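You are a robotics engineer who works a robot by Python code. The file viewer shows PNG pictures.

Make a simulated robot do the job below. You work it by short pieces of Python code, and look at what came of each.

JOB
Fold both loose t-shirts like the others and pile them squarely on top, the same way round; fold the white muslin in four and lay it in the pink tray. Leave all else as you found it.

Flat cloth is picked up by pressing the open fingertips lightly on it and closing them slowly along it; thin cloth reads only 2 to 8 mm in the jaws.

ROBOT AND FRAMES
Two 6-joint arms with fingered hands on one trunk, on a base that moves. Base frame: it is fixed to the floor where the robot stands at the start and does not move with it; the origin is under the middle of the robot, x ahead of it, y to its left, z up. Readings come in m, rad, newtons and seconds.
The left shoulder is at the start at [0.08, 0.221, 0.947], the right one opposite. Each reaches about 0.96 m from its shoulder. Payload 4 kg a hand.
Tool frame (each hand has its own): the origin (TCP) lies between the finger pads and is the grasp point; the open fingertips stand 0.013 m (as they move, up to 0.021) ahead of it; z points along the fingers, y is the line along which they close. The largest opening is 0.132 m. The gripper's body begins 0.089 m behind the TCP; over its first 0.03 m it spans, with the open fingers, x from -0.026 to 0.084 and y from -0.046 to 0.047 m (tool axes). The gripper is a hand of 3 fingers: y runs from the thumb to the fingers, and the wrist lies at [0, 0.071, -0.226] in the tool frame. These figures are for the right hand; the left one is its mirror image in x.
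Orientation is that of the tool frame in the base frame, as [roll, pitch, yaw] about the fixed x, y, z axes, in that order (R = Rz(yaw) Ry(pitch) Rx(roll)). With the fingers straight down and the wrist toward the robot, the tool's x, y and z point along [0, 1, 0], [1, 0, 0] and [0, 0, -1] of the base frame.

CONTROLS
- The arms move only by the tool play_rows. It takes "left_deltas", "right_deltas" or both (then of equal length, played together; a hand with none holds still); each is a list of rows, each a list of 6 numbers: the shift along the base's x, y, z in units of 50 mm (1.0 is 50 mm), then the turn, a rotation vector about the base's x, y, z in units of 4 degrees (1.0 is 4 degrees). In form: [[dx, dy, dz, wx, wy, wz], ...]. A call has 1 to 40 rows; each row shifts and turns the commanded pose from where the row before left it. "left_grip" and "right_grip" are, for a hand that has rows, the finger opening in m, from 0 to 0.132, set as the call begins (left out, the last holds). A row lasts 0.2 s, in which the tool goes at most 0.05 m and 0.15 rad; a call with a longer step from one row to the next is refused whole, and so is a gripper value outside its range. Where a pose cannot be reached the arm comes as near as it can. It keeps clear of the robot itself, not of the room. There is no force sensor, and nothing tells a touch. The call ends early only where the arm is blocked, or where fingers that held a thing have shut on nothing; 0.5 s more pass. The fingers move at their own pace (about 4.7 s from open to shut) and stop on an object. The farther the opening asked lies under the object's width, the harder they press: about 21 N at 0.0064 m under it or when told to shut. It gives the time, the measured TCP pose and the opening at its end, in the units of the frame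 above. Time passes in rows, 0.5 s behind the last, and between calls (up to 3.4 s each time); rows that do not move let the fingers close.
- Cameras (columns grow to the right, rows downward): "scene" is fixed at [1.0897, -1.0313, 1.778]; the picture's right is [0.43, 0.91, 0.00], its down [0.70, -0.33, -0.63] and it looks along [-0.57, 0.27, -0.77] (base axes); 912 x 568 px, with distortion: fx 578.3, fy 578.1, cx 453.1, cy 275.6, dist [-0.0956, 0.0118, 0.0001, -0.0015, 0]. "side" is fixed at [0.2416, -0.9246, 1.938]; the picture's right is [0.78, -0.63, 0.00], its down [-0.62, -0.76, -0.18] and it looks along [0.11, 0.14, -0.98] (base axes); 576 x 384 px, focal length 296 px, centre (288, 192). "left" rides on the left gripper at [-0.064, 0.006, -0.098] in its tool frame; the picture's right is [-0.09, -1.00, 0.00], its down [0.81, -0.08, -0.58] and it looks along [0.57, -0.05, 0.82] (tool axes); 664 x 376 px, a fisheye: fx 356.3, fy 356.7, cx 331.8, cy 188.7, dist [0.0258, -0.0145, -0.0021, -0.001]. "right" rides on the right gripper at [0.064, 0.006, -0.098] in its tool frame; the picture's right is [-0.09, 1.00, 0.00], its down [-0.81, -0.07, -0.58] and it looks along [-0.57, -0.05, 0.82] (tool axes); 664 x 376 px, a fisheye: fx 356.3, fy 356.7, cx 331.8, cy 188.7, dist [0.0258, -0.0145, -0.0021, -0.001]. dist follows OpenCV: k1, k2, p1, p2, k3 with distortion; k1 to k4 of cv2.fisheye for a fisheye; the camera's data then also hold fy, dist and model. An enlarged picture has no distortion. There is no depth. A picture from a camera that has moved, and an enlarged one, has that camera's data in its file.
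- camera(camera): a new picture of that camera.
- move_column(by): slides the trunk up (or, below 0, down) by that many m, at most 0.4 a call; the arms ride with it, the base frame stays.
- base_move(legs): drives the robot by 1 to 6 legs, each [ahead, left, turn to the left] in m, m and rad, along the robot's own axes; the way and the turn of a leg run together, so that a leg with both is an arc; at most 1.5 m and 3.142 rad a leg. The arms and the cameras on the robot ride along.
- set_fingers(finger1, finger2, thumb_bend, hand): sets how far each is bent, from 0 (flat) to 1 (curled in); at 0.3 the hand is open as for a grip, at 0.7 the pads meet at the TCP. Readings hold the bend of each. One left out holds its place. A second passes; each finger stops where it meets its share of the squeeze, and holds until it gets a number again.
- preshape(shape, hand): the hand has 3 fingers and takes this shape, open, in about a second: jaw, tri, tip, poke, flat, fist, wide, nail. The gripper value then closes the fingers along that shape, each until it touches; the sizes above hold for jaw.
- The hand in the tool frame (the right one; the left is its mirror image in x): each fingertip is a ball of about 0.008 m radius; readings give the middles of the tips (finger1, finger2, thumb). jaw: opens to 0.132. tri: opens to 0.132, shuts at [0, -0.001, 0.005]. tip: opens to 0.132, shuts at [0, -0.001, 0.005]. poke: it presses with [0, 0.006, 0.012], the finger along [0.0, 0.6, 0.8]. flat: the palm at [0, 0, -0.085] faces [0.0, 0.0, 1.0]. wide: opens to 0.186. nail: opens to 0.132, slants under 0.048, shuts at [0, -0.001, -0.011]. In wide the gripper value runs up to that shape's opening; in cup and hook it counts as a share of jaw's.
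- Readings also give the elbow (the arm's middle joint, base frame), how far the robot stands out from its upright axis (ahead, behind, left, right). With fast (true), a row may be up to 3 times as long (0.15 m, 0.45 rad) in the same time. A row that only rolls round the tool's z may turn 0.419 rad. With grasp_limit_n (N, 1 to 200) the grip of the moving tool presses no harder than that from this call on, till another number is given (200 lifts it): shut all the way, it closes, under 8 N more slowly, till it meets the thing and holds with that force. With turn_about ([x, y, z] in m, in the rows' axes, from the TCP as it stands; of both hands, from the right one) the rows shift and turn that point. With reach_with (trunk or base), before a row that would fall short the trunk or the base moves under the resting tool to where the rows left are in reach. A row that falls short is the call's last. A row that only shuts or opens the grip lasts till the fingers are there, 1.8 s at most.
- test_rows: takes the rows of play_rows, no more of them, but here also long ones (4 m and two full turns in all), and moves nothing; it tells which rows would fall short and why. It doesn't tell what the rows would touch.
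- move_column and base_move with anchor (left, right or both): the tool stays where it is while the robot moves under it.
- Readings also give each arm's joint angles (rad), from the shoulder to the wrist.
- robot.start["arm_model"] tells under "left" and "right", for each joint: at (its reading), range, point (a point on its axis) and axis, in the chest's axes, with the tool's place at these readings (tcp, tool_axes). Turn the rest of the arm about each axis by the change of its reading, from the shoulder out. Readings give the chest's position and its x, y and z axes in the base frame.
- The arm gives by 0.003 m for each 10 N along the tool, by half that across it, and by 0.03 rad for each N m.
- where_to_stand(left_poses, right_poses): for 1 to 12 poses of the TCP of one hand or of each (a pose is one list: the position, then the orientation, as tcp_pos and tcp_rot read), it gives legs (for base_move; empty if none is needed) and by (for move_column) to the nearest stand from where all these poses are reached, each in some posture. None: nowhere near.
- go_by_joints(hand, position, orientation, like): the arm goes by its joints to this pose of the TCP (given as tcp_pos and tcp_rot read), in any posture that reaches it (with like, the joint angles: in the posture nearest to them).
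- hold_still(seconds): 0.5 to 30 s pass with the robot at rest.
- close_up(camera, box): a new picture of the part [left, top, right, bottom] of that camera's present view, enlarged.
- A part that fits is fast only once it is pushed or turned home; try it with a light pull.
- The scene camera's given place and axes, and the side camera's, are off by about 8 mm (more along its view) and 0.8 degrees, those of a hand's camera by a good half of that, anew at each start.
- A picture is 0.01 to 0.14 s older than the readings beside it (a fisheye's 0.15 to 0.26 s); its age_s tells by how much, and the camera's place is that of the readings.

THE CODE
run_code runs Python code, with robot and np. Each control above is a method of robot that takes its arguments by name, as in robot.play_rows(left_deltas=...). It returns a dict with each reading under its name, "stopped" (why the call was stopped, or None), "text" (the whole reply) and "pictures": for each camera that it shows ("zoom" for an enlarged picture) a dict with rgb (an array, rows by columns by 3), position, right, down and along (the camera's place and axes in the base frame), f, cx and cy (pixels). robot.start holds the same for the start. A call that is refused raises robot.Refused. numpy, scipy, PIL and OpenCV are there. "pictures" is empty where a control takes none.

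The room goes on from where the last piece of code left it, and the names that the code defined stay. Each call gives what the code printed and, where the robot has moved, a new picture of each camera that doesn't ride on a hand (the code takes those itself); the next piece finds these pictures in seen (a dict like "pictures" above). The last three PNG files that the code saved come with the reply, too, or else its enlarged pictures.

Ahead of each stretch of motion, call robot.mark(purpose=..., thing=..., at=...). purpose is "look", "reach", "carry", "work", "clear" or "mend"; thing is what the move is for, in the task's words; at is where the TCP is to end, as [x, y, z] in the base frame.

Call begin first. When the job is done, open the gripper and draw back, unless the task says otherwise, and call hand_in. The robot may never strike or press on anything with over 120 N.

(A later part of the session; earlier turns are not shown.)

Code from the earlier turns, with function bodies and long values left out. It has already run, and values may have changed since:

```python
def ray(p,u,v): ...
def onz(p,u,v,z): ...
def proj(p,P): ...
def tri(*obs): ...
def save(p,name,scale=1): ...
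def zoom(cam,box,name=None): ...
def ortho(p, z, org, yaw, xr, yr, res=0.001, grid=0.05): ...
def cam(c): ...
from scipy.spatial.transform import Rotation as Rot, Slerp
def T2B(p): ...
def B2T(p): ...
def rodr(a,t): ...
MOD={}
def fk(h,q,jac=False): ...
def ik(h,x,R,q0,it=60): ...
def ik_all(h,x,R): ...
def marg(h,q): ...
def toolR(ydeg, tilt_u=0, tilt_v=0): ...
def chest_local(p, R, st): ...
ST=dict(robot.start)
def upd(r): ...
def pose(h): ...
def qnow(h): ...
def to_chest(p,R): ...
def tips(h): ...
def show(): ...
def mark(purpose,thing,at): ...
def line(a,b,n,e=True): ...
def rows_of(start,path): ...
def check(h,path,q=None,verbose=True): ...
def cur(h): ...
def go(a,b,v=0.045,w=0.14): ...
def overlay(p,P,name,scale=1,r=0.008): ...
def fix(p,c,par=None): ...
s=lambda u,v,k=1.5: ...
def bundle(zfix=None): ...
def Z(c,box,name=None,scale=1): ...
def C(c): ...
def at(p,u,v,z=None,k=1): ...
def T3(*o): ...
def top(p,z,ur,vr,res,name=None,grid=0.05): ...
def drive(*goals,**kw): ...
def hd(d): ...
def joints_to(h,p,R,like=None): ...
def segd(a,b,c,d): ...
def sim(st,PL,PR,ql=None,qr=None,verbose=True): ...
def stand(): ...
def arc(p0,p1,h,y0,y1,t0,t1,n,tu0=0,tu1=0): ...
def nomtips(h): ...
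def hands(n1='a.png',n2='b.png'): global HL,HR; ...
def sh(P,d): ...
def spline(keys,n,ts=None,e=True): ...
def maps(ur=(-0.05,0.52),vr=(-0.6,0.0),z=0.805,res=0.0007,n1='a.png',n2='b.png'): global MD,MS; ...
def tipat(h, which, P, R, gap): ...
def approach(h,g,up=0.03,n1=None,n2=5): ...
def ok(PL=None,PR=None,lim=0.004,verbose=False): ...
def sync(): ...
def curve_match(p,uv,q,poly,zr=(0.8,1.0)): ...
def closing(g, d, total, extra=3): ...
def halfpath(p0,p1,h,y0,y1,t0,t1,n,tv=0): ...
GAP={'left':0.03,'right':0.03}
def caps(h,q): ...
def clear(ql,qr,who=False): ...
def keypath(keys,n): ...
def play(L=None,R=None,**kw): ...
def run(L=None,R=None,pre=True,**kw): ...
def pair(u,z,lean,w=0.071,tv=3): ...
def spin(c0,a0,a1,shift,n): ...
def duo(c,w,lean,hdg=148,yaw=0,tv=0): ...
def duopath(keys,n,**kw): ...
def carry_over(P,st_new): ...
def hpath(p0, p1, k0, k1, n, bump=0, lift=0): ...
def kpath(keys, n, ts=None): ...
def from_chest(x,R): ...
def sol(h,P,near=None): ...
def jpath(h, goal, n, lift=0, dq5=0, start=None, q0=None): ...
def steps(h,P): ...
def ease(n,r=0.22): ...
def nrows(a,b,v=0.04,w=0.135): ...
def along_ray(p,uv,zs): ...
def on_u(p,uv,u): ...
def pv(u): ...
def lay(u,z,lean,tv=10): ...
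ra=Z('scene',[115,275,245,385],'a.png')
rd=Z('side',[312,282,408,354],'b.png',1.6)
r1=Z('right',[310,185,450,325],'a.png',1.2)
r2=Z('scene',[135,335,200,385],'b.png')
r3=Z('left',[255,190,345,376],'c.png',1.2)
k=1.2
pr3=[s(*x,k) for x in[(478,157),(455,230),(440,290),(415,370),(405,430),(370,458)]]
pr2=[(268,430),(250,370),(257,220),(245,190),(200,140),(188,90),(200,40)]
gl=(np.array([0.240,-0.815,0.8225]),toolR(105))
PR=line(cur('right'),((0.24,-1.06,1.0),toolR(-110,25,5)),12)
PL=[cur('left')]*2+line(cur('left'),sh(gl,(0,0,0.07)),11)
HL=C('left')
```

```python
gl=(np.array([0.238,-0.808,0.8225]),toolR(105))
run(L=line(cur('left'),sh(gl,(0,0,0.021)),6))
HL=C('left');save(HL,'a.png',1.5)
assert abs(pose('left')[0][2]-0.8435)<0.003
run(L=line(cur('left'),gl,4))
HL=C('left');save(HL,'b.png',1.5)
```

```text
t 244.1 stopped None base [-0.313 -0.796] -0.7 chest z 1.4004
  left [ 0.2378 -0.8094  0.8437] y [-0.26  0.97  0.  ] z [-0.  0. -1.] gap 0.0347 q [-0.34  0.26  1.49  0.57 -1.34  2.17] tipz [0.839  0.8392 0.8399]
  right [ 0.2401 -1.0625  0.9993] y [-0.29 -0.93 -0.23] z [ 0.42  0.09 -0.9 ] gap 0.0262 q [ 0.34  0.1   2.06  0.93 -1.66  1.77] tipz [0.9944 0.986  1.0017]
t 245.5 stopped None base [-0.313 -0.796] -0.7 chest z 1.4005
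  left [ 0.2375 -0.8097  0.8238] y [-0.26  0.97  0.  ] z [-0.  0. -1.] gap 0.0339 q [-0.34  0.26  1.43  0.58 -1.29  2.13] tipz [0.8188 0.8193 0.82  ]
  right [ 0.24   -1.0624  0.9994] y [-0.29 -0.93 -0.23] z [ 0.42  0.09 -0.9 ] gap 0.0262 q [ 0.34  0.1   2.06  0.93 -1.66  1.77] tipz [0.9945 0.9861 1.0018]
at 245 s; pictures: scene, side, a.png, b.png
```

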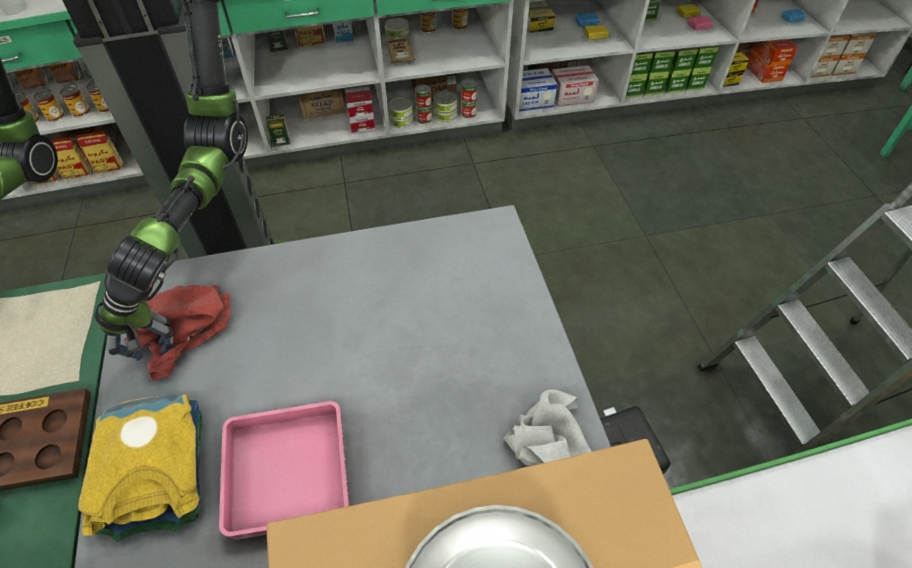

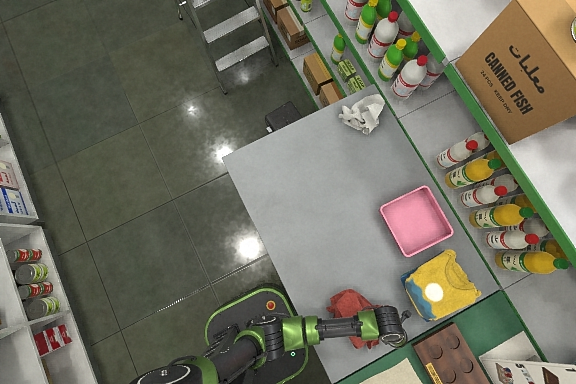

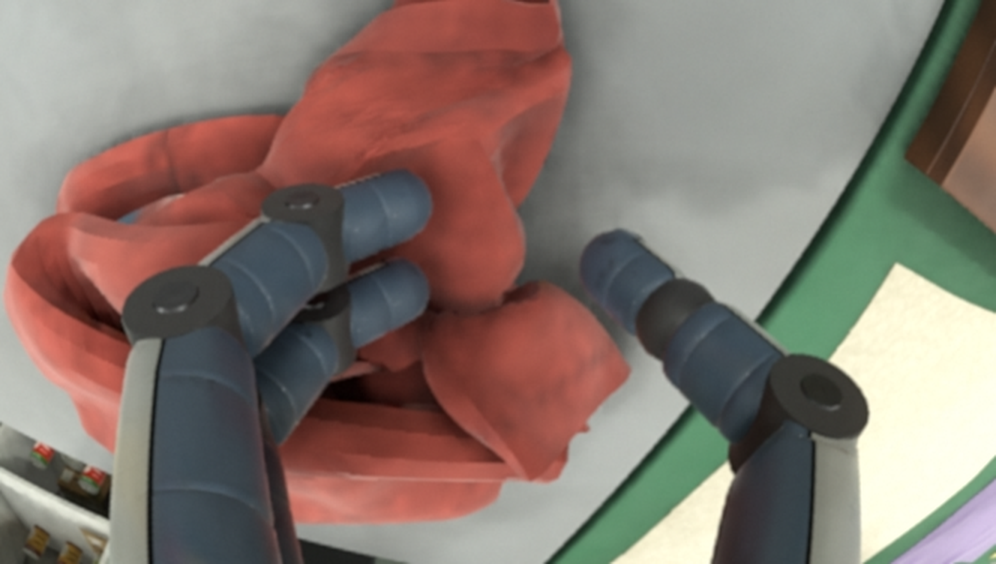

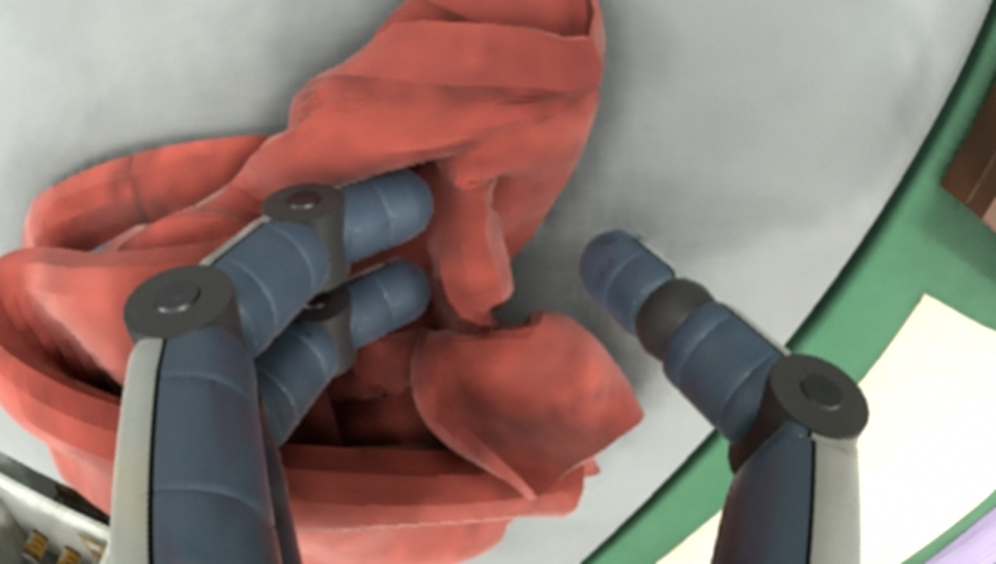

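```python
mark('work','red t-shirt, lift it by a shoulder to spread it',(0.22,-0.75,1.1))
GAP.update(left=0.005)
PL=closing(gl,hd(105),0.012,5)
PL+=spline([PL[-1],((0.228,-0.79,0.90),toolR(103,8)),((0.21,-0.755,1.04),toolR(98,28))],14)
run(L=PL,lg=0)
HL=C('left');save(HL,'a.png',1.5);Z('scene',[20,200,300,400],'b.png');HR=C('right');save(HR,'c.png',1.5)
```

```text
t 250.6 stopped None base [-0.313 -0.796] -0.7 chest z 1.4004
  left [ 0.2099 -0.7564  1.0404] y [-0.12  0.99 -0.06] z [ 0.47  0.   -0.88] gap 0.0 q [-0.32  0.08  2.25  0.48 -1.56  2.04] tipz [1.0404 1.0286 1.0373]
  right [ 0.2402 -1.0622  0.9994] y [-0.29 -0.93 -0.23] z [ 0.42  0.09 -0.9 ] gap 0.0262 q [ 0.34  0.1   2.06  0.93 -1.66  1.77] tipz [0.9945 0.9861 1.0018]
at 251 s; pictures: scene, side, a.png, b.png, c.png
```

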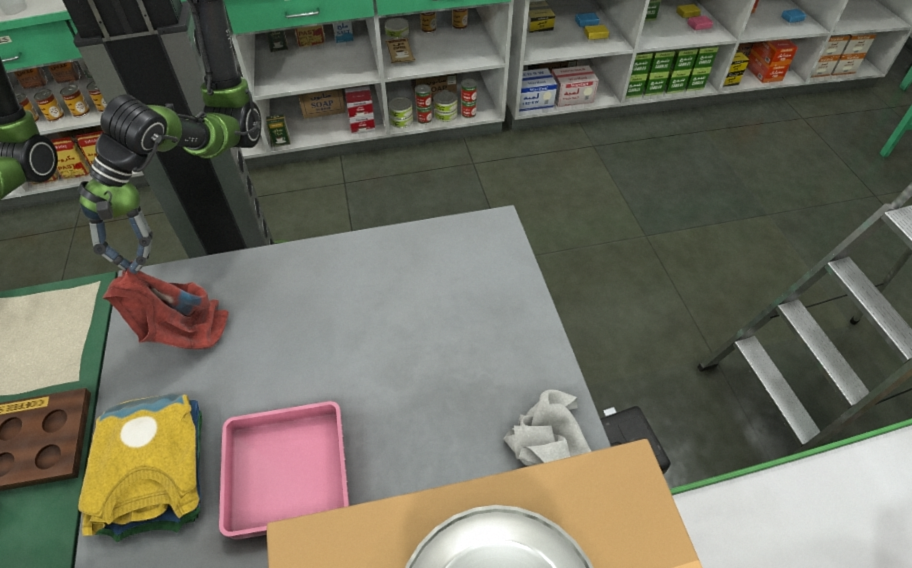

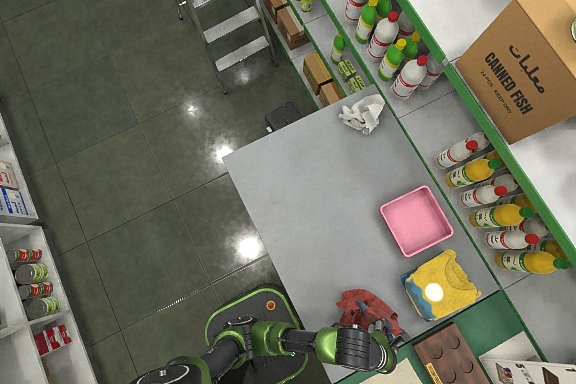

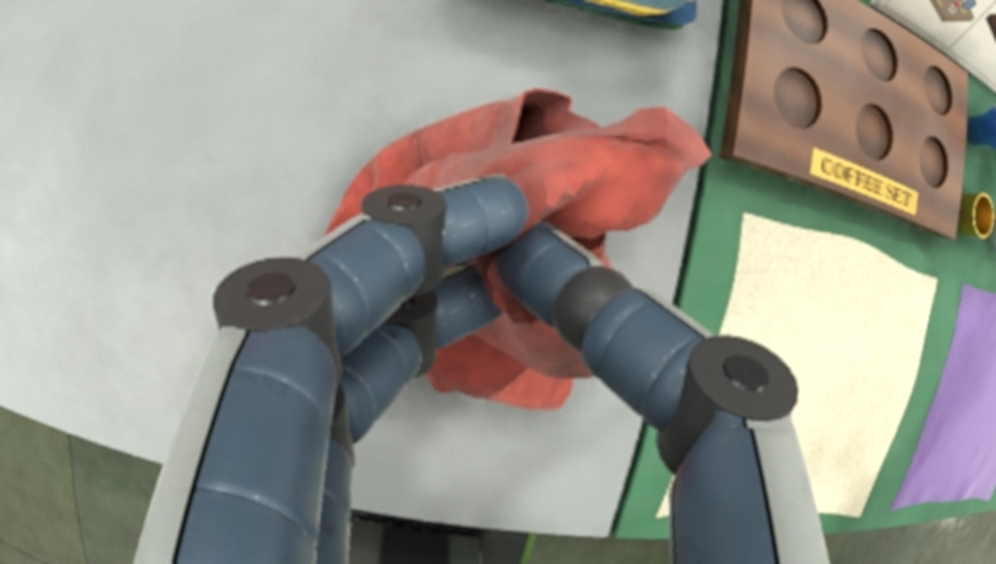

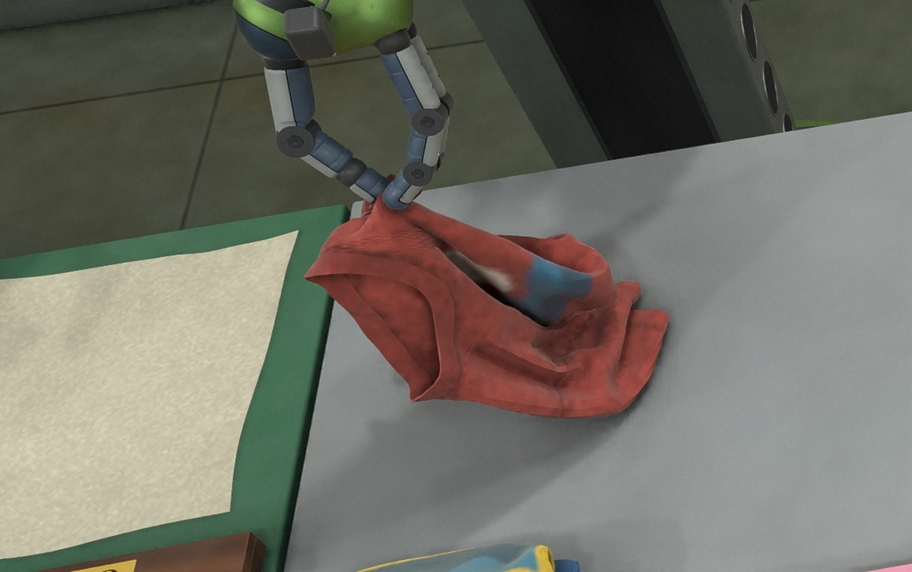

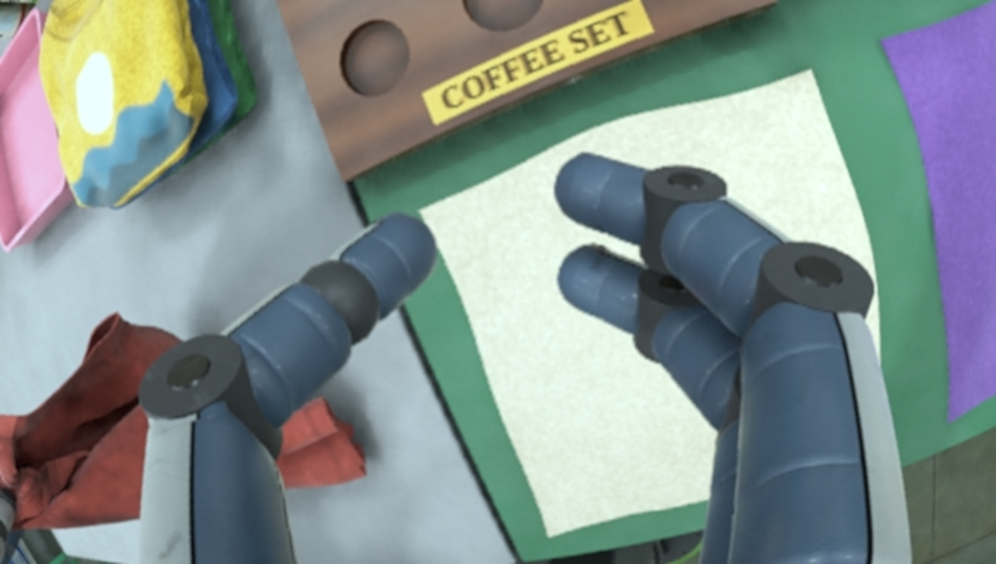

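```python
show()
```

```text
t 250.6 stopped None base [-0.313 -0.796] -0.7 chest z 1.4004
  left [ 0.2099 -0.7564  1.0404] y [-0.12  0.99 -0.06] z [ 0.47  0.   -0.88] gap 0.0 q [-0.32  0.08  2.25  0.48 -1.56  2.04] tipz [1.0404 1.0286 1.0373]
  right [ 0.2402 -1.0622  0.9994] y [-0.29 -0.93 -0.23] z [ 0.42  0.09 -0.9 ] gap 0.0262 q [ 0.34  0.1   2.06  0.93 -1.66  1.77] tipz [0.9945 0.9861 1.0018]
at 251 s; pictures: none, as the robot has not moved
```

```python
S=C('scene');save(S,'a.png',1.3);D=C('side');save(D,'b.png',2)
```

```text
at 251 s; pictures: a.png, b.png
```

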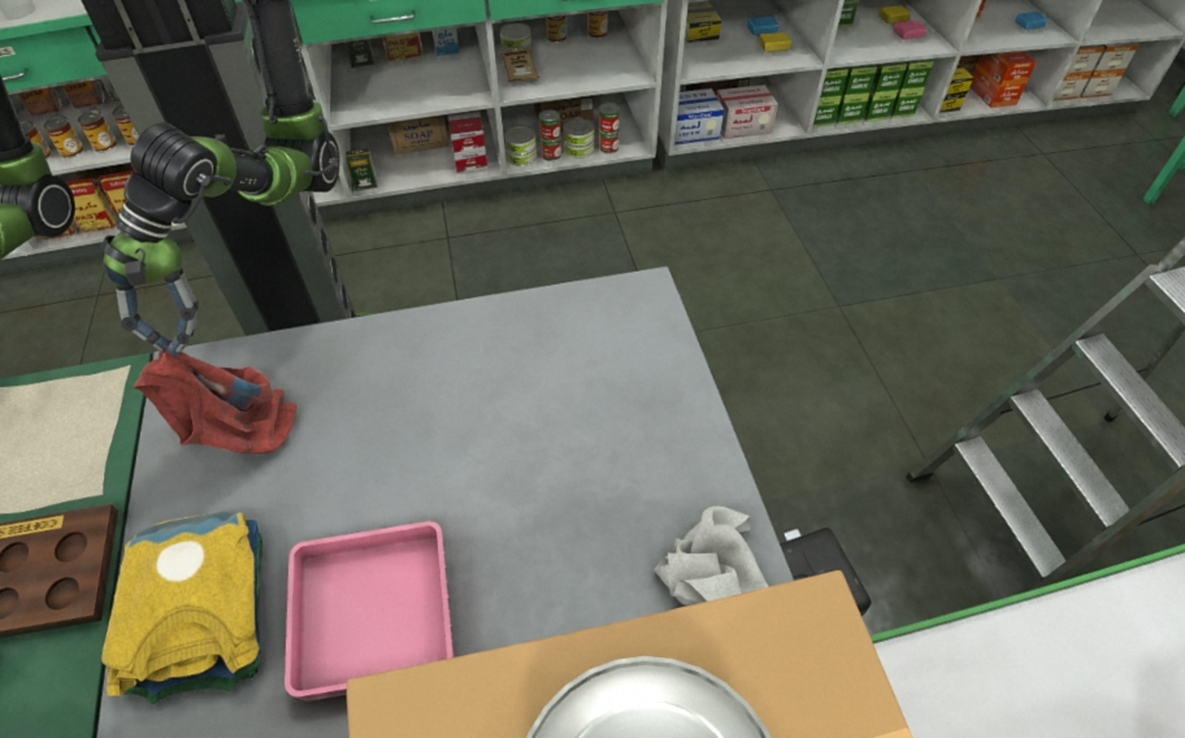

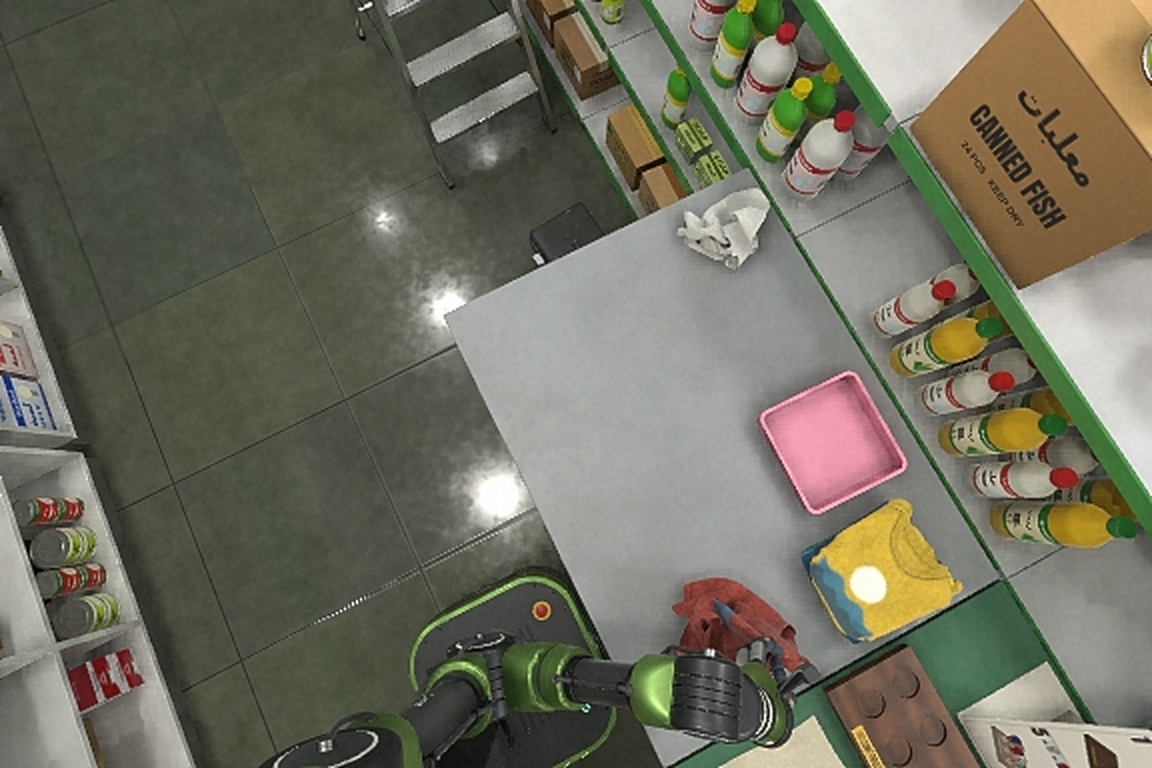

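```python
Z1=Z('scene',[80,240,250,370],'c.png',1);print(Z1['rgb'].shape);hands()
```

```text
(572, 912, 3)
at 251 s; pictures: c.png, a.png, b.png
```

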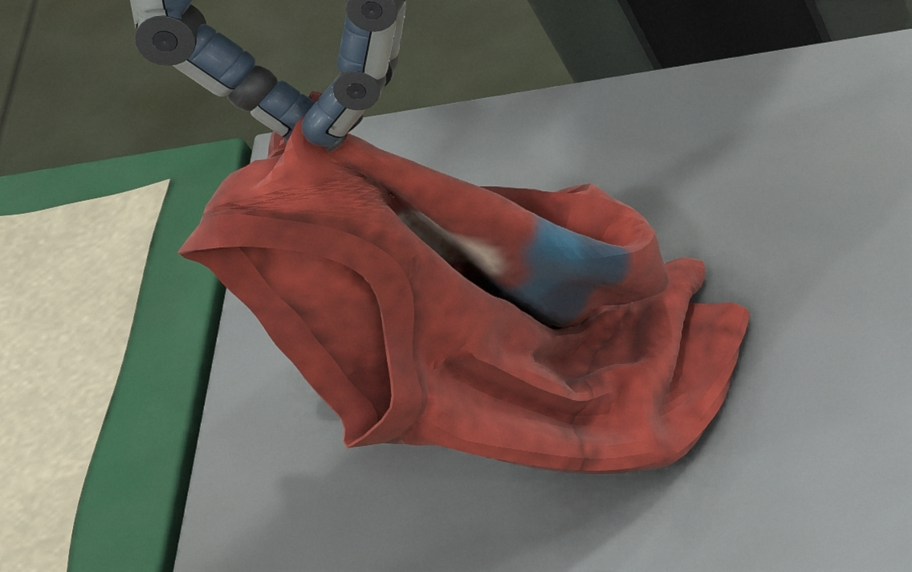

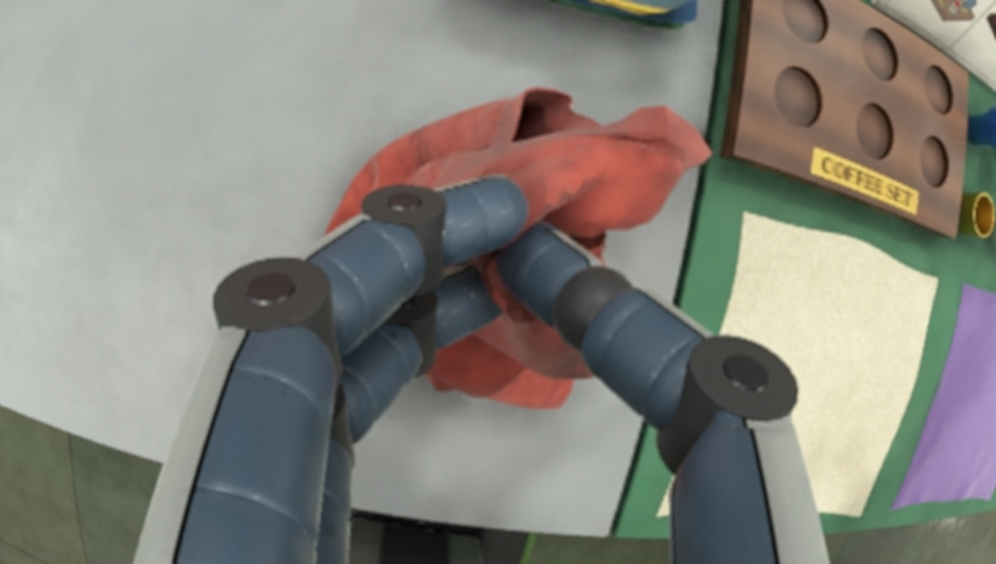

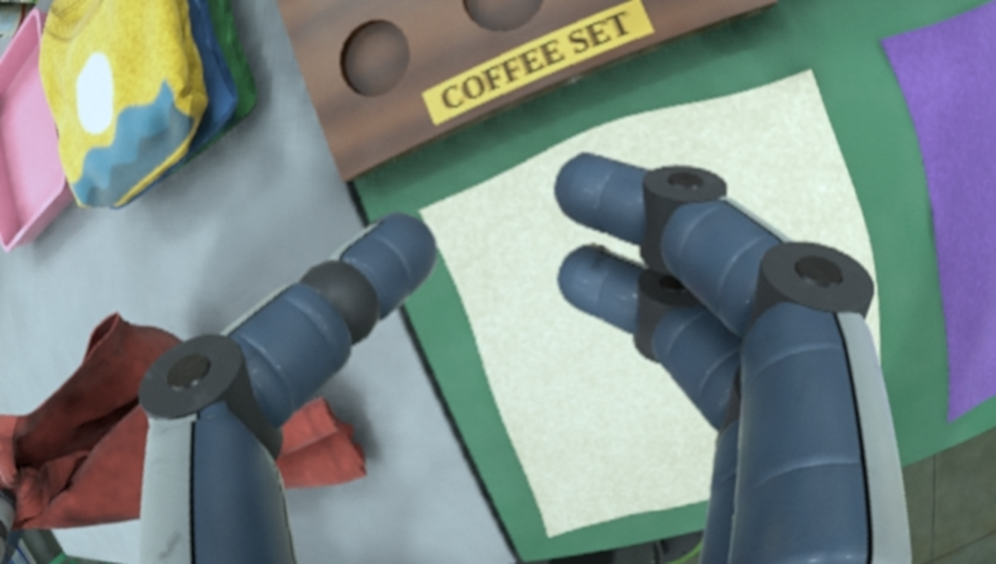

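```python
def best(h,P,st):
    S=[q for q in ik_all(h,*chest_local(*P,st))]
    if not S: return None
    S2=[q for q in S if q[4]<0] or S
    q=max(S2,key=lambda q:marg(h,q));return np.round(q,2),round(marg(h,q),2)
print(MOD['left']['rng'],MOD['right']['rng'])
st=(-0.31,-0.30,0,1.40)
for hdg in(8,30,150,170):
    for lean in(0,-15,-30):
        print('L',hdg,lean,best('left',((0.47,-0.17,0.83),toolR(hdg,lean)),st))
st=(-0.62,-0.30,0,1.40)
for hdg in(8,30,150):
    for lean in(15,30,45,60):
        print('Lhang',hdg,lean,best('left',((-0.10,-0.20,1.22),toolR(hdg,lean)),st),best('left',((-0.10,-0.17,1.0),toolR(hdg,lean)),st))
```

```text
[[-1.8675   1.8675 ]
 [-1.15192  2.16421]
 [ 0.03491  2.56563]
 [-2.86234  2.86234]
 [-1.97     1.97   ]
 [-3.00197  3.00197]] [[-1.8675   1.8675 ]
 [-1.15192  2.16421]
 [ 0.03491  2.56563]
 [-2.86234  2.86234]
 [-1.97     1.97   ]
 [-3.00197  3.00197]]
L 8 0 None
L 8 -15 None
L 8 -30 None
L 30 0 None
L 30 -15 None
L 30 -30 None
L 150 0 None
L 150 -15 None
L 150 -30 None
L 170 0 None
L 170 -15 None
L 170 -30 None
Lhang 8 15 None None
Lhang 8 30 None None
Lhang 8 45 None None
Lhang 8 60 None (array([-0.28, -0.15,  2.27, -0.01, -1.77,  0.37]), np.float64(0.2))
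Lhang 30 15 None None
Lhang 30 30 None None
Lhang 30 45 None None
Lhang 30 60 None (array([-0.2 , -0.18,  2.29,  0.24, -1.63,  0.62]), np.float64(0.28))
Lhang 150 15 None (array([-0.17, -0.01,  2.23,  0.2 , -1.31,  2.78]), np.float64(0.22))
Lhang 150 30 (array([-0.3 ,  0.36,  2.53,  0.05, -1.72,  2.85]), np.float64(0.04)) (array([-0.2 , -0.19,  2.29,  0.18, -0.94,  2.7 ]), np.float64(0.28))
Lhang 150 45 None (array([-0.23, -0.34,  2.26,  0.21, -0.51,  2.58]), np.float64(0.31))
Lhang 150 60 None (array([-0.25, -0.43,  2.15,  0.89, -0.1 ,  1.81]), np.float64(0.41))
at 251 s; pictures: none, as the robot has not moved
```

```python
def Rz(d): return Rot.from_euler('z',d,degrees=True).as_matrix()
def Rx(d): return Rot.from_euler('x',d,degrees=True).as_matrix()
st=(-0.62,-0.33,0,1.40)
for yaw in(0,-20,-40):
    for hdg,lean in((10,70),(20,80),(30,70)):
        print('L',yaw,hdg,lean,best('left',((-0.08,-0.28,1.17),Rz(yaw)@toolR(hdg,lean)),st))
for yaw in(-10,-25,-40):
    for tv in(50,70,90):
        print('R',yaw,tv,best('right',((-0.11,-0.34,0.94),Rz(yaw)@Rx(tv)@toolR(-180,10)),st))
print(np.round(Rx(90)@toolR(180),2))
```

```text
L 0 10 70 None
L 0 20 80 (array([-0.53,  0.04,  2.44, -0.14, -1.74,  0.64]), np.float64(0.12))
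L 0 30 70 (array([-0.46,  0.14,  2.44,  0.05, -1.92,  0.82]), np.float64(0.05))
L -20 10 70 None
L -20 20 80 (array([-0.27,  0.02,  2.47,  0.28, -1.77,  0.27]), np.float64(0.1))
L -20 30 70 None
L -40 10 70 None
L -40 20 80 (array([-0.06,  0.1 ,  2.37,  0.64, -1.9 , -0.06]), np.float64(0.07))
L -40 30 70 None
R -10 50 (array([-0.23, -0.19,  2.02,  0.23, -0.7 , -2.39]), np.float64(0.55))
R -10 70 (array([-0.12, -0.24,  1.87,  0.91, -0.47, -2.78]), np.float64(0.23))
R -10 90 (array([-0.08, -0.22,  1.64,  1.86, -0.47,  2.82]), np.float64(0.18))
R -25 50 (array([-0.4 , -0.24,  2.06, -0.36, -0.72, -1.75]), np.float64(0.51))
R -25 70 (array([-0.3 , -0.32,  1.94, -0.25, -0.28, -1.58]), np.float64(0.63))
R -25 90 (array([-0.27, -0.31,  1.72,  0.02,  0.16, -1.59]), np.float64(0.84))
R -40 50 (array([-0.57, -0.23,  2.05, -0.79, -0.96, -1.28]), np.float64(0.51))
R -40 70 (array([-0.53, -0.33,  1.95, -1.1 , -0.62, -0.68]), np.float64(0.62))
R -40 90 (array([-0.51, -0.33,  1.74, -1.85, -0.53,  0.33]), np.float64(0.82))
[[-0. -1.  0.]
 [-0.  0.  1.]
 [-1.  0. -0.]]
at 251 s; pictures: none, as the robot has not moved
```

```python
print([at(S,u,v,0.0,1.3) for u,v in((320,222),(655,168),(1180,97))])
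print({k:v for k,v in ST.items() if 'stands' in k})
st=(-0.68,-0.33,0,1.40)
for yaw in(0,-20,-40):
    for hdg,lean in((10,70),(20,70),(30,60),(30,75)):
        print('L',yaw,hdg,lean,best('left',((-0.15,-0.30,1.06),Rz(yaw)@toolR(hdg,lean)),st))
for yaw in(5,-10,-25):
    for tv in(50,70):
        print('R',yaw,tv,best('right',((-0.15,-0.36,0.84),Rz(yaw)@Rx(tv)@toolR(-180,10)),st))
```

```text
[array([-1.2805, -0.8605,  0.    ]), array([-1.3083,  0.3979,  0.    ]), array([-1.3722,  2.9859,  0.    ])]
{'stands out': [0.58, 0.29, 0.31, 0.41]}
L 0 10 70 (array([-0.6 , -0.04,  2.26, -0.19, -1.71,  0.62]), np.float64(0.26))
L 0 20 70 (array([-0.57, -0.06,  2.28, -0.09, -1.63,  0.74]), np.float64(0.29))
L 0 30 60 (array([-0.5 ,  0.02,  2.27,  0.1 , -1.78,  0.89]), np.float64(0.19))
L 0 30 75 (array([-0.56, -0.14,  2.28, -0.04, -1.4 ,  0.85]), np.float64(0.29))
L -20 10 70 (array([-0.39, -0.08,  2.3 ,  0.09, -1.69,  0.18]), np.float64(0.26))
L -20 20 70 (array([-0.35, -0.09,  2.3 ,  0.22, -1.66,  0.3 ]), np.float64(0.26))
L -20 30 60 (array([-0.32,  0.02,  2.28,  0.36, -1.87,  0.5 ]), np.float64(0.1))
L -20 30 75 (array([-0.31, -0.15,  2.29,  0.35, -1.48,  0.35]), np.float64(0.27))
L -40 10 70 (array([-0.19, -0.03,  2.25,  0.36, -1.79, -0.25]), np.float64(0.18))
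L -40 20 70 (array([-0.16, -0.02,  2.23,  0.48, -1.81, -0.12]), np.float64(0.16))
L -40 30 60 None
L -40 30 75 (array([-0.11, -0.06,  2.21,  0.65, -1.71, -0.05]), np.float64(0.26))
R 5 50 (array([-0.06, -0.05,  1.59, -2.22,  0.7 , -0.07]), np.float64(0.65))
R 5 70 (array([ 0.04, -0.  ,  1.35,  1.48, -0.78,  2.77]), np.float64(0.23))
R -10 50 (array([-0.16, -0.15,  1.69,  0.51, -0.45, -2.71]), np.float64(0.3))
R -10 70 (array([-0.05, -0.14,  1.49,  1.52, -0.43,  2.82]), np.float64(0.18))
R -25 50 (array([-0.31, -0.21,  1.74, -0.39, -0.42, -1.71]), np.float64(0.83))
R -25 70 (array([-0.21, -0.23,  1.57,  2.23, -0.02,  2.21]), np.float64(0.63))
at 251 s; pictures: none, as the robot has not moved
```

```python
mark('carry','red t-shirt',(-0.157,-0.29,1.04))
drive((-0.68,-0.33,0))
Z1=Z('scene',[280,100,520,300],'c.png',1);hands()
```

```text
t 255.2 stopped None base [-0.677 -0.335] -0.2 chest z 1.4004
  left [-0.156  -0.2899  1.0404] y [-0.13  0.99 -0.06] z [ 0.47  0.   -0.88] gap 0.0 q [-0.32  0.07  2.25  0.48 -1.55  2.04] tipz [1.0405 1.0286 1.0363]
  right [-0.1234 -0.5952  0.9999] y [-0.29 -0.93 -0.23] z [ 0.42  0.09 -0.9 ] gap 0.0262 q [ 0.34  0.1   2.06  0.93 -1.66  1.77] tipz [0.995  0.9866 1.0023]
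at 257 s; pictures: scene, side, c.png, a.png, b.png
```

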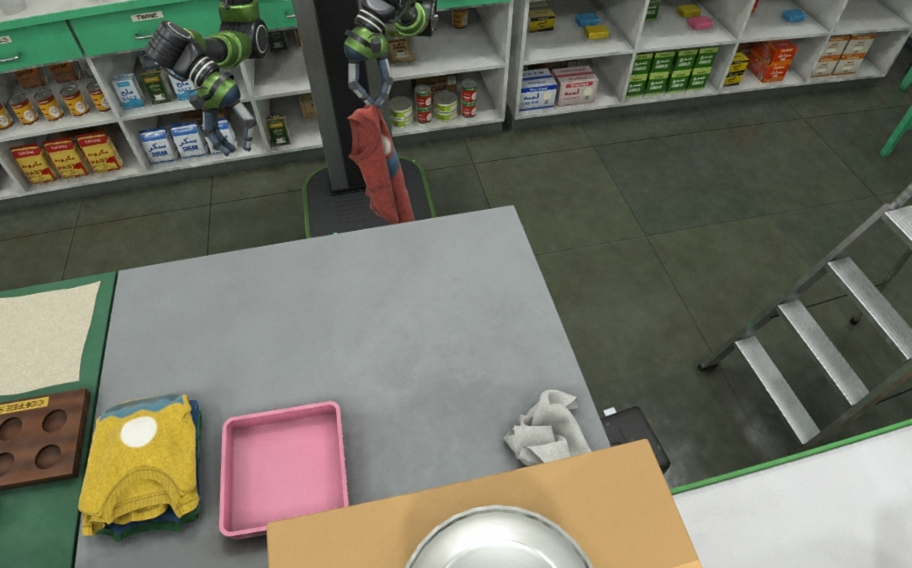

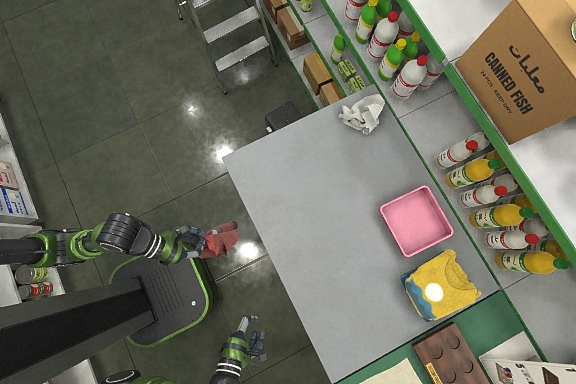

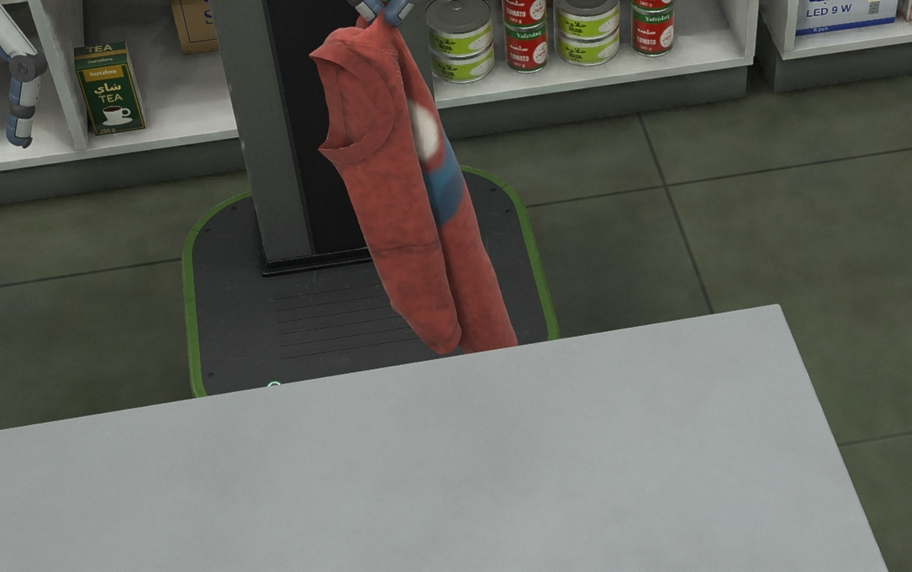

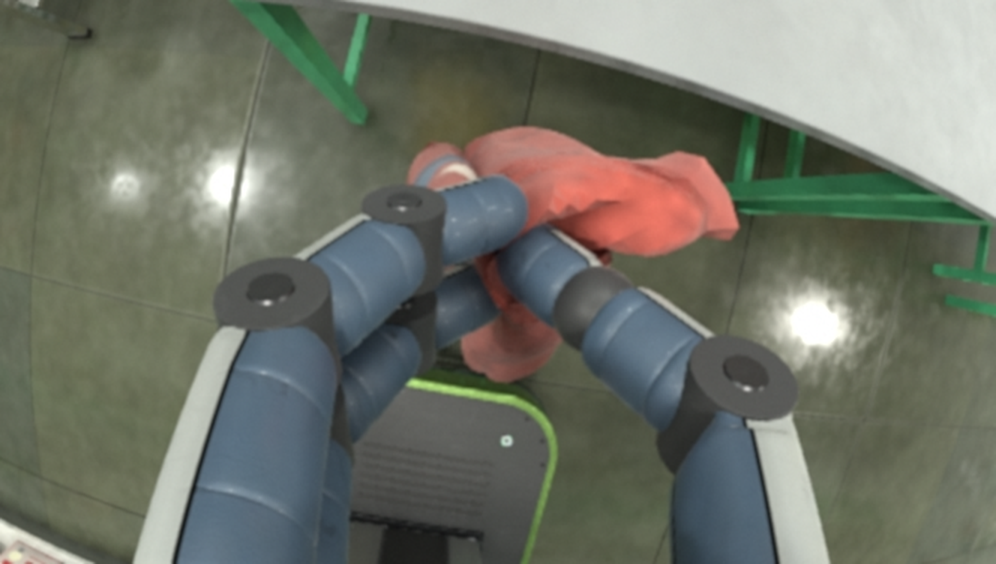

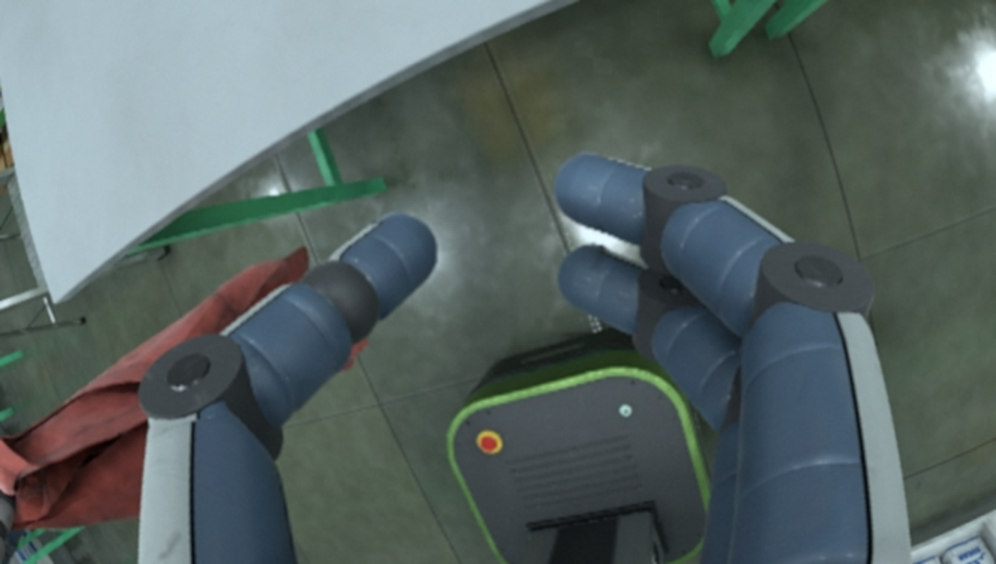

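```python
Z1=Z('scene',[310,85,450,235],'a.png',1.5);Z2=Z('side',[175,200,265,280],'b.png',1.5);Z3=Z('right',[0,140,300,376],'c.png',1.5)
print(Z1['rgb'].shape,Z2['rgb'].shape,Z3['rgb'].shape)
```

```text
(572, 912, 3) (384, 576, 3) (664, 664, 3)
at 259 s; pictures: a.png, b.png, c.png
```

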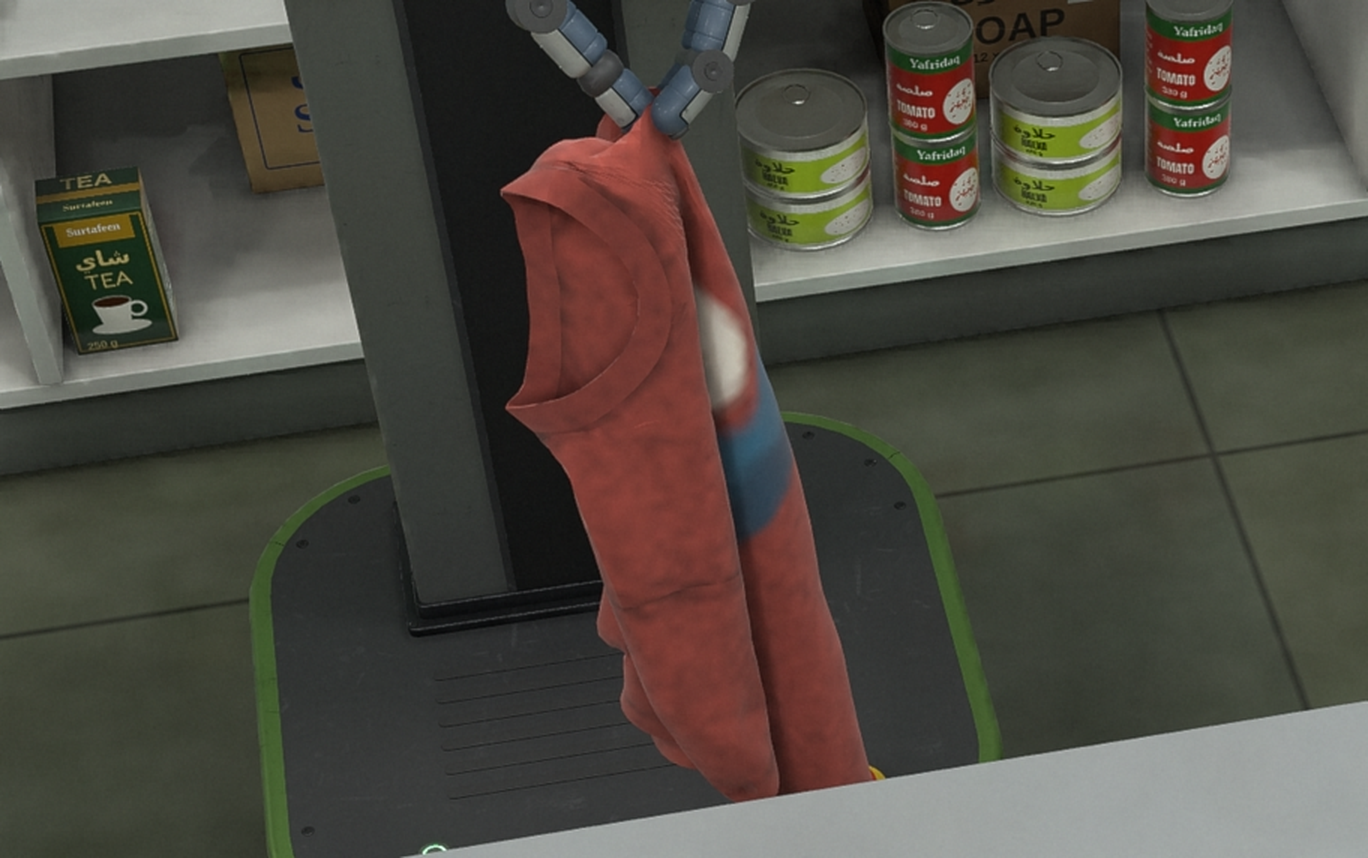

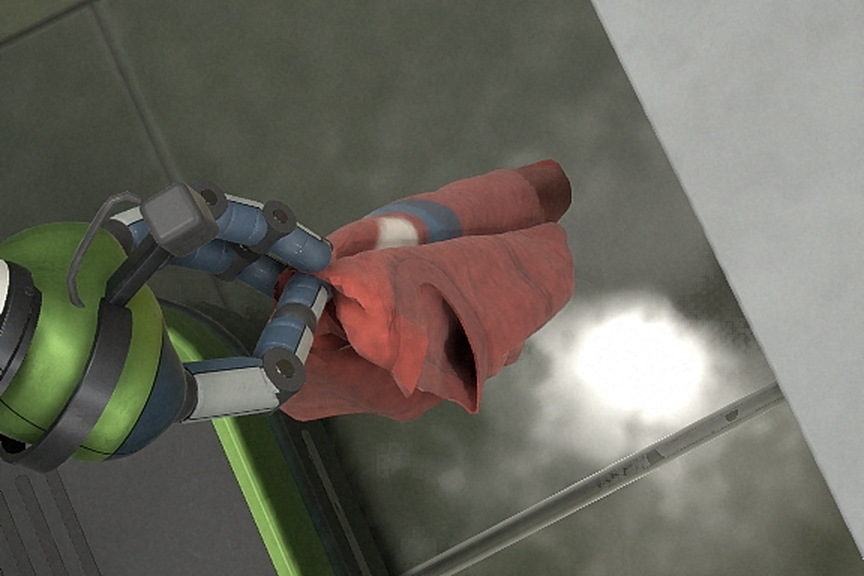

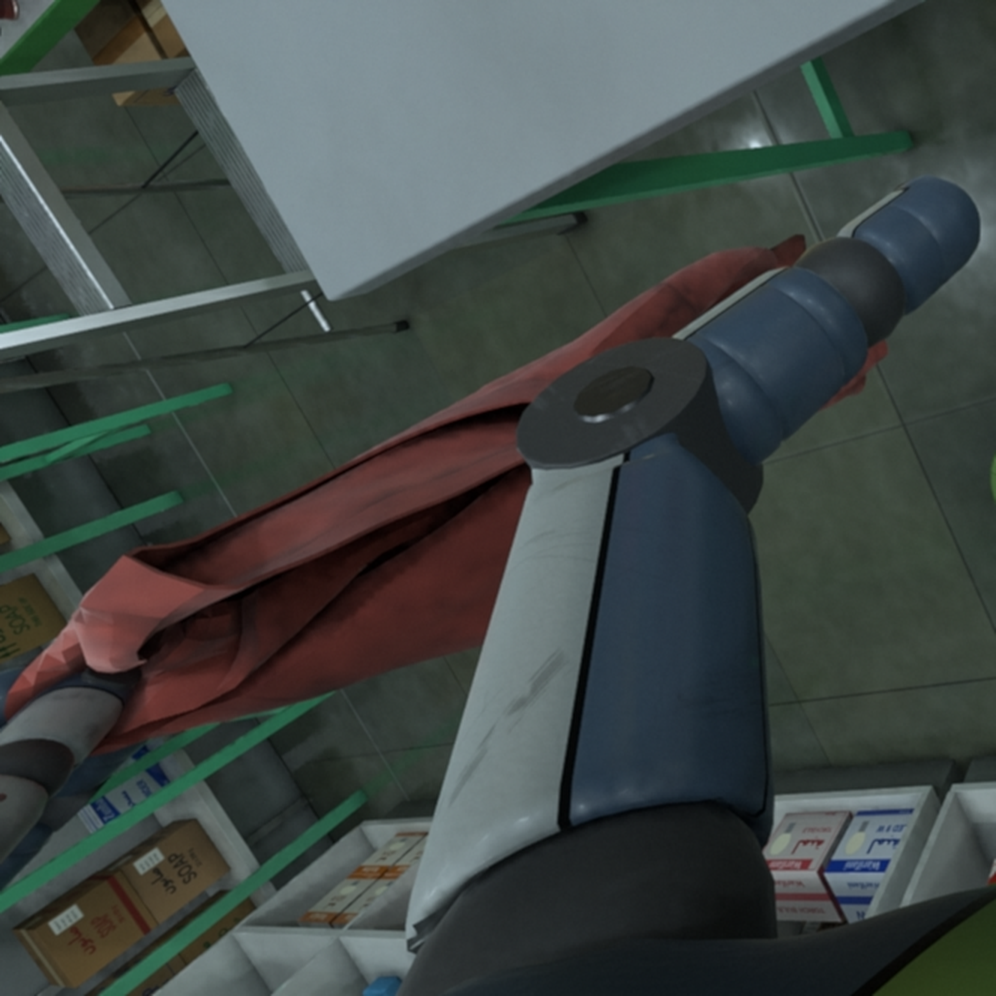

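```python
print('tip1',T3((Z1,*s(500,190)),(Z2,*s(408,397)),(Z3,*s(125,556))))
print('tip2',T3((Z1,*s(505,408)),(Z2,*s(475,413))))
poly=[s(*x) for x in((475,413),(480,385),(500,357),(520,335),(550,315),(573,285))]
for uv in((540,440),(565,475),(580,515),(598,565),(614,605),(640,680),(730,800)):
    print(uv,curve_match(Z1,s(*uv),Z2,poly,(0.6,1.0)),on_u(Z1,s(*uv),-0.12))
poly=[s(*x) for x in((345,262),(420,248),(500,235),(560,222))]
for uv in((700,330),(720,450),(742,580),(770,730)):
    print('leftfold',uv,curve_match(Z1,s(*uv),Z2,poly,(0.6,1.03)))
```

```text
tip1 (array([-0.1287, -0.3555,  1.0325]), 0.0107)
tip2 (array([-0.1408, -0.3677,  0.9192]), 0.0005)
(540, 440) (array([-0.1376, -0.3564,  0.9028]), np.float64(0.3)) [-0.12   -0.3564  0.9173]
(565, 475) (array([-0.129 , -0.3488,  0.8897]), np.float64(0.2)) [-0.12   -0.3489  0.8974]
(580, 515) (array([-0.1308, -0.3454,  0.8657]), np.float64(0.2)) [-0.12   -0.3455  0.875 ]
(598, 565) (array([-0.132 , -0.3414,  0.8356]), np.float64(0.1)) [-0.12   -0.3415  0.8464]
(614, 605) (array([-0.1309, -0.3374,  0.8125]), np.float64(0.0)) [-0.12   -0.3376  0.8225]
(640, 680) (array([-0.1346, -0.3312,  0.7624]), np.float64(0.1)) [-0.12   -0.3316  0.7765]
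(730, 800) (array([-0.1056, -0.3   ,  0.7073]), np.float64(16.8)) [-0.12   -0.2992  0.6923]
leftfold (700, 330) (array([-0.1401, -0.2853,  0.9449]), np.float64(0.2))
leftfold (720, 450) (array([-0.1302, -0.2838,  0.8899]), np.float64(0.2))
leftfold (742, 580) (array([-0.1217, -0.2816,  0.8242]), np.float64(0.2))
leftfold (770, 730) (array([-0.111 , -0.2778,  0.7423]), np.float64(0.1))
at 259 s; pictures: none, as the robot has not moved
```

```python
st=stand()
qf=sol('right',((-0.12,-0.47,1.0),toolR(-150,15)));print('final',np.round(qf,2))
for yaw in(0,-10,-20):
    for tv in(55,70,85):
        for hdg in(160,175):
            P=((-0.131,-0.333,0.845),Rz(yaw)@Rx(tv)@toolR(-hdg,0))
            Sx=[q for q in ik_all('right',*to_chest(*P)) if q[5]>0.5]
            print(yaw,tv,hdg,[(np.round(q,2).tolist(),round(clear(qnow('left'),q),3)) for q in Sx])
```

```text
final [-0.14  0.08  2.13  0.23 -1.3   2.75]
0 55 160 [([-0.06, 0.07, 1.39, 1.32, -0.84, 2.58], np.float64(0.131))]
0 55 175 []
0 70 160 [([-0.01, 0.12, 1.16, 1.72, -0.93, 2.34], np.float64(0.159))]
0 70 175 [([-0.02, 0.09, 1.25, 1.5, -0.82, 2.73], np.float64(0.159))]
0 85 160 [([0.01, 0.23, 0.81, 2.07, -1.12, 2.12], np.float64(0.171))]
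0 85 175 [([0.01, 0.18, 0.95, 1.89, -0.96, 2.48], np.float64(0.171))]
-10 55 160 [([-0.1, -0.02, 1.49, 1.26, -0.63, 2.69], np.float64(0.128))]
-10 55 175 []
-10 70 160 [([-0.05, 0.02, 1.29, 1.8, -0.72, 2.31], np.float64(0.157))]
-10 70 175 [([-0.07, -0.01, 1.36, 1.51, -0.61, 2.78], np.float64(0.157))]
-10 85 160 [([-0.03, 0.1, 0.99, 2.21, -0.94, 2.05], np.float64(0.17))]
-10 85 175 [([-0.04, 0.06, 1.1, 2.02, -0.76, 2.42], np.float64(0.17))]
-20 55 160 [([-0.17, -0.09, 1.57, 1.11, -0.41, 2.88], np.float64(0.125))]
-20 55 175 []
-20 70 160 [([-0.12, -0.07, 1.38, 1.95, -0.5, 2.2], np.float64(0.153))]
-20 70 175 [([-0.14, -0.09, 1.45, 1.52, -0.37, 2.82], np.float64(0.153))]
-20 85 160 [([-0.1, 0.0, 1.11, 2.44, -0.76, 1.87], np.float64(0.17))]
-20 85 175 [([-0.11, -0.04, 1.21, 2.26, -0.56, 2.24], np.float64(0.17))]
at 259 s; pictures: none, as the robot has not moved
```

```python
Rg=Rz(-8)@Rx(70)@toolR(-168,0);g=(np.array([-0.131,-0.333,0.843]),Rg);pre=sh(g,-0.06*Rg[:,2])
P=line(cur('right'),pre,14);print(steps('right',P),ok(None,P,verbose=True))
mark('reach','red t-shirt',g[0]);GAP['right']=0.045
run(R=P,rg=0.045)
Z1=Z('scene',[290,85,450,235],'a.png',1.5);Z2=Z('side',[175,205,275,295],'b.png',1.5);HR=C('right');save(HR,'c.png',1.5)
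```

```text
right [ 0.11 -0.01  1.4   0.94 -1.65  1.79] [ 0.33  0.1   2.04  1.55 -0.84  2.64]
clear 0.17
(np.float64(0.022), np.float64(0.154)) True
Traceback (most recent call last):
  File "code99", line 4, in <module>
    run(R=P,rg=0.045)
    ~~~^^^^^^^^^^^^^^
  File "code57", line 16, in run
    return play(L=L,R=R,**kw)
  File "code57", line 4, in play
    r=_play(L=L,R=R,**kw)
  File "code7", line 51, in play
    r=upd(robot.play_rows(**a,**kw))
          ~~~~~~~~~~~~~~~^^^^^^^^^^
Refused: row 4 steps farther than a row can; nothing moved
at 259 s; pictures: scene, side
```

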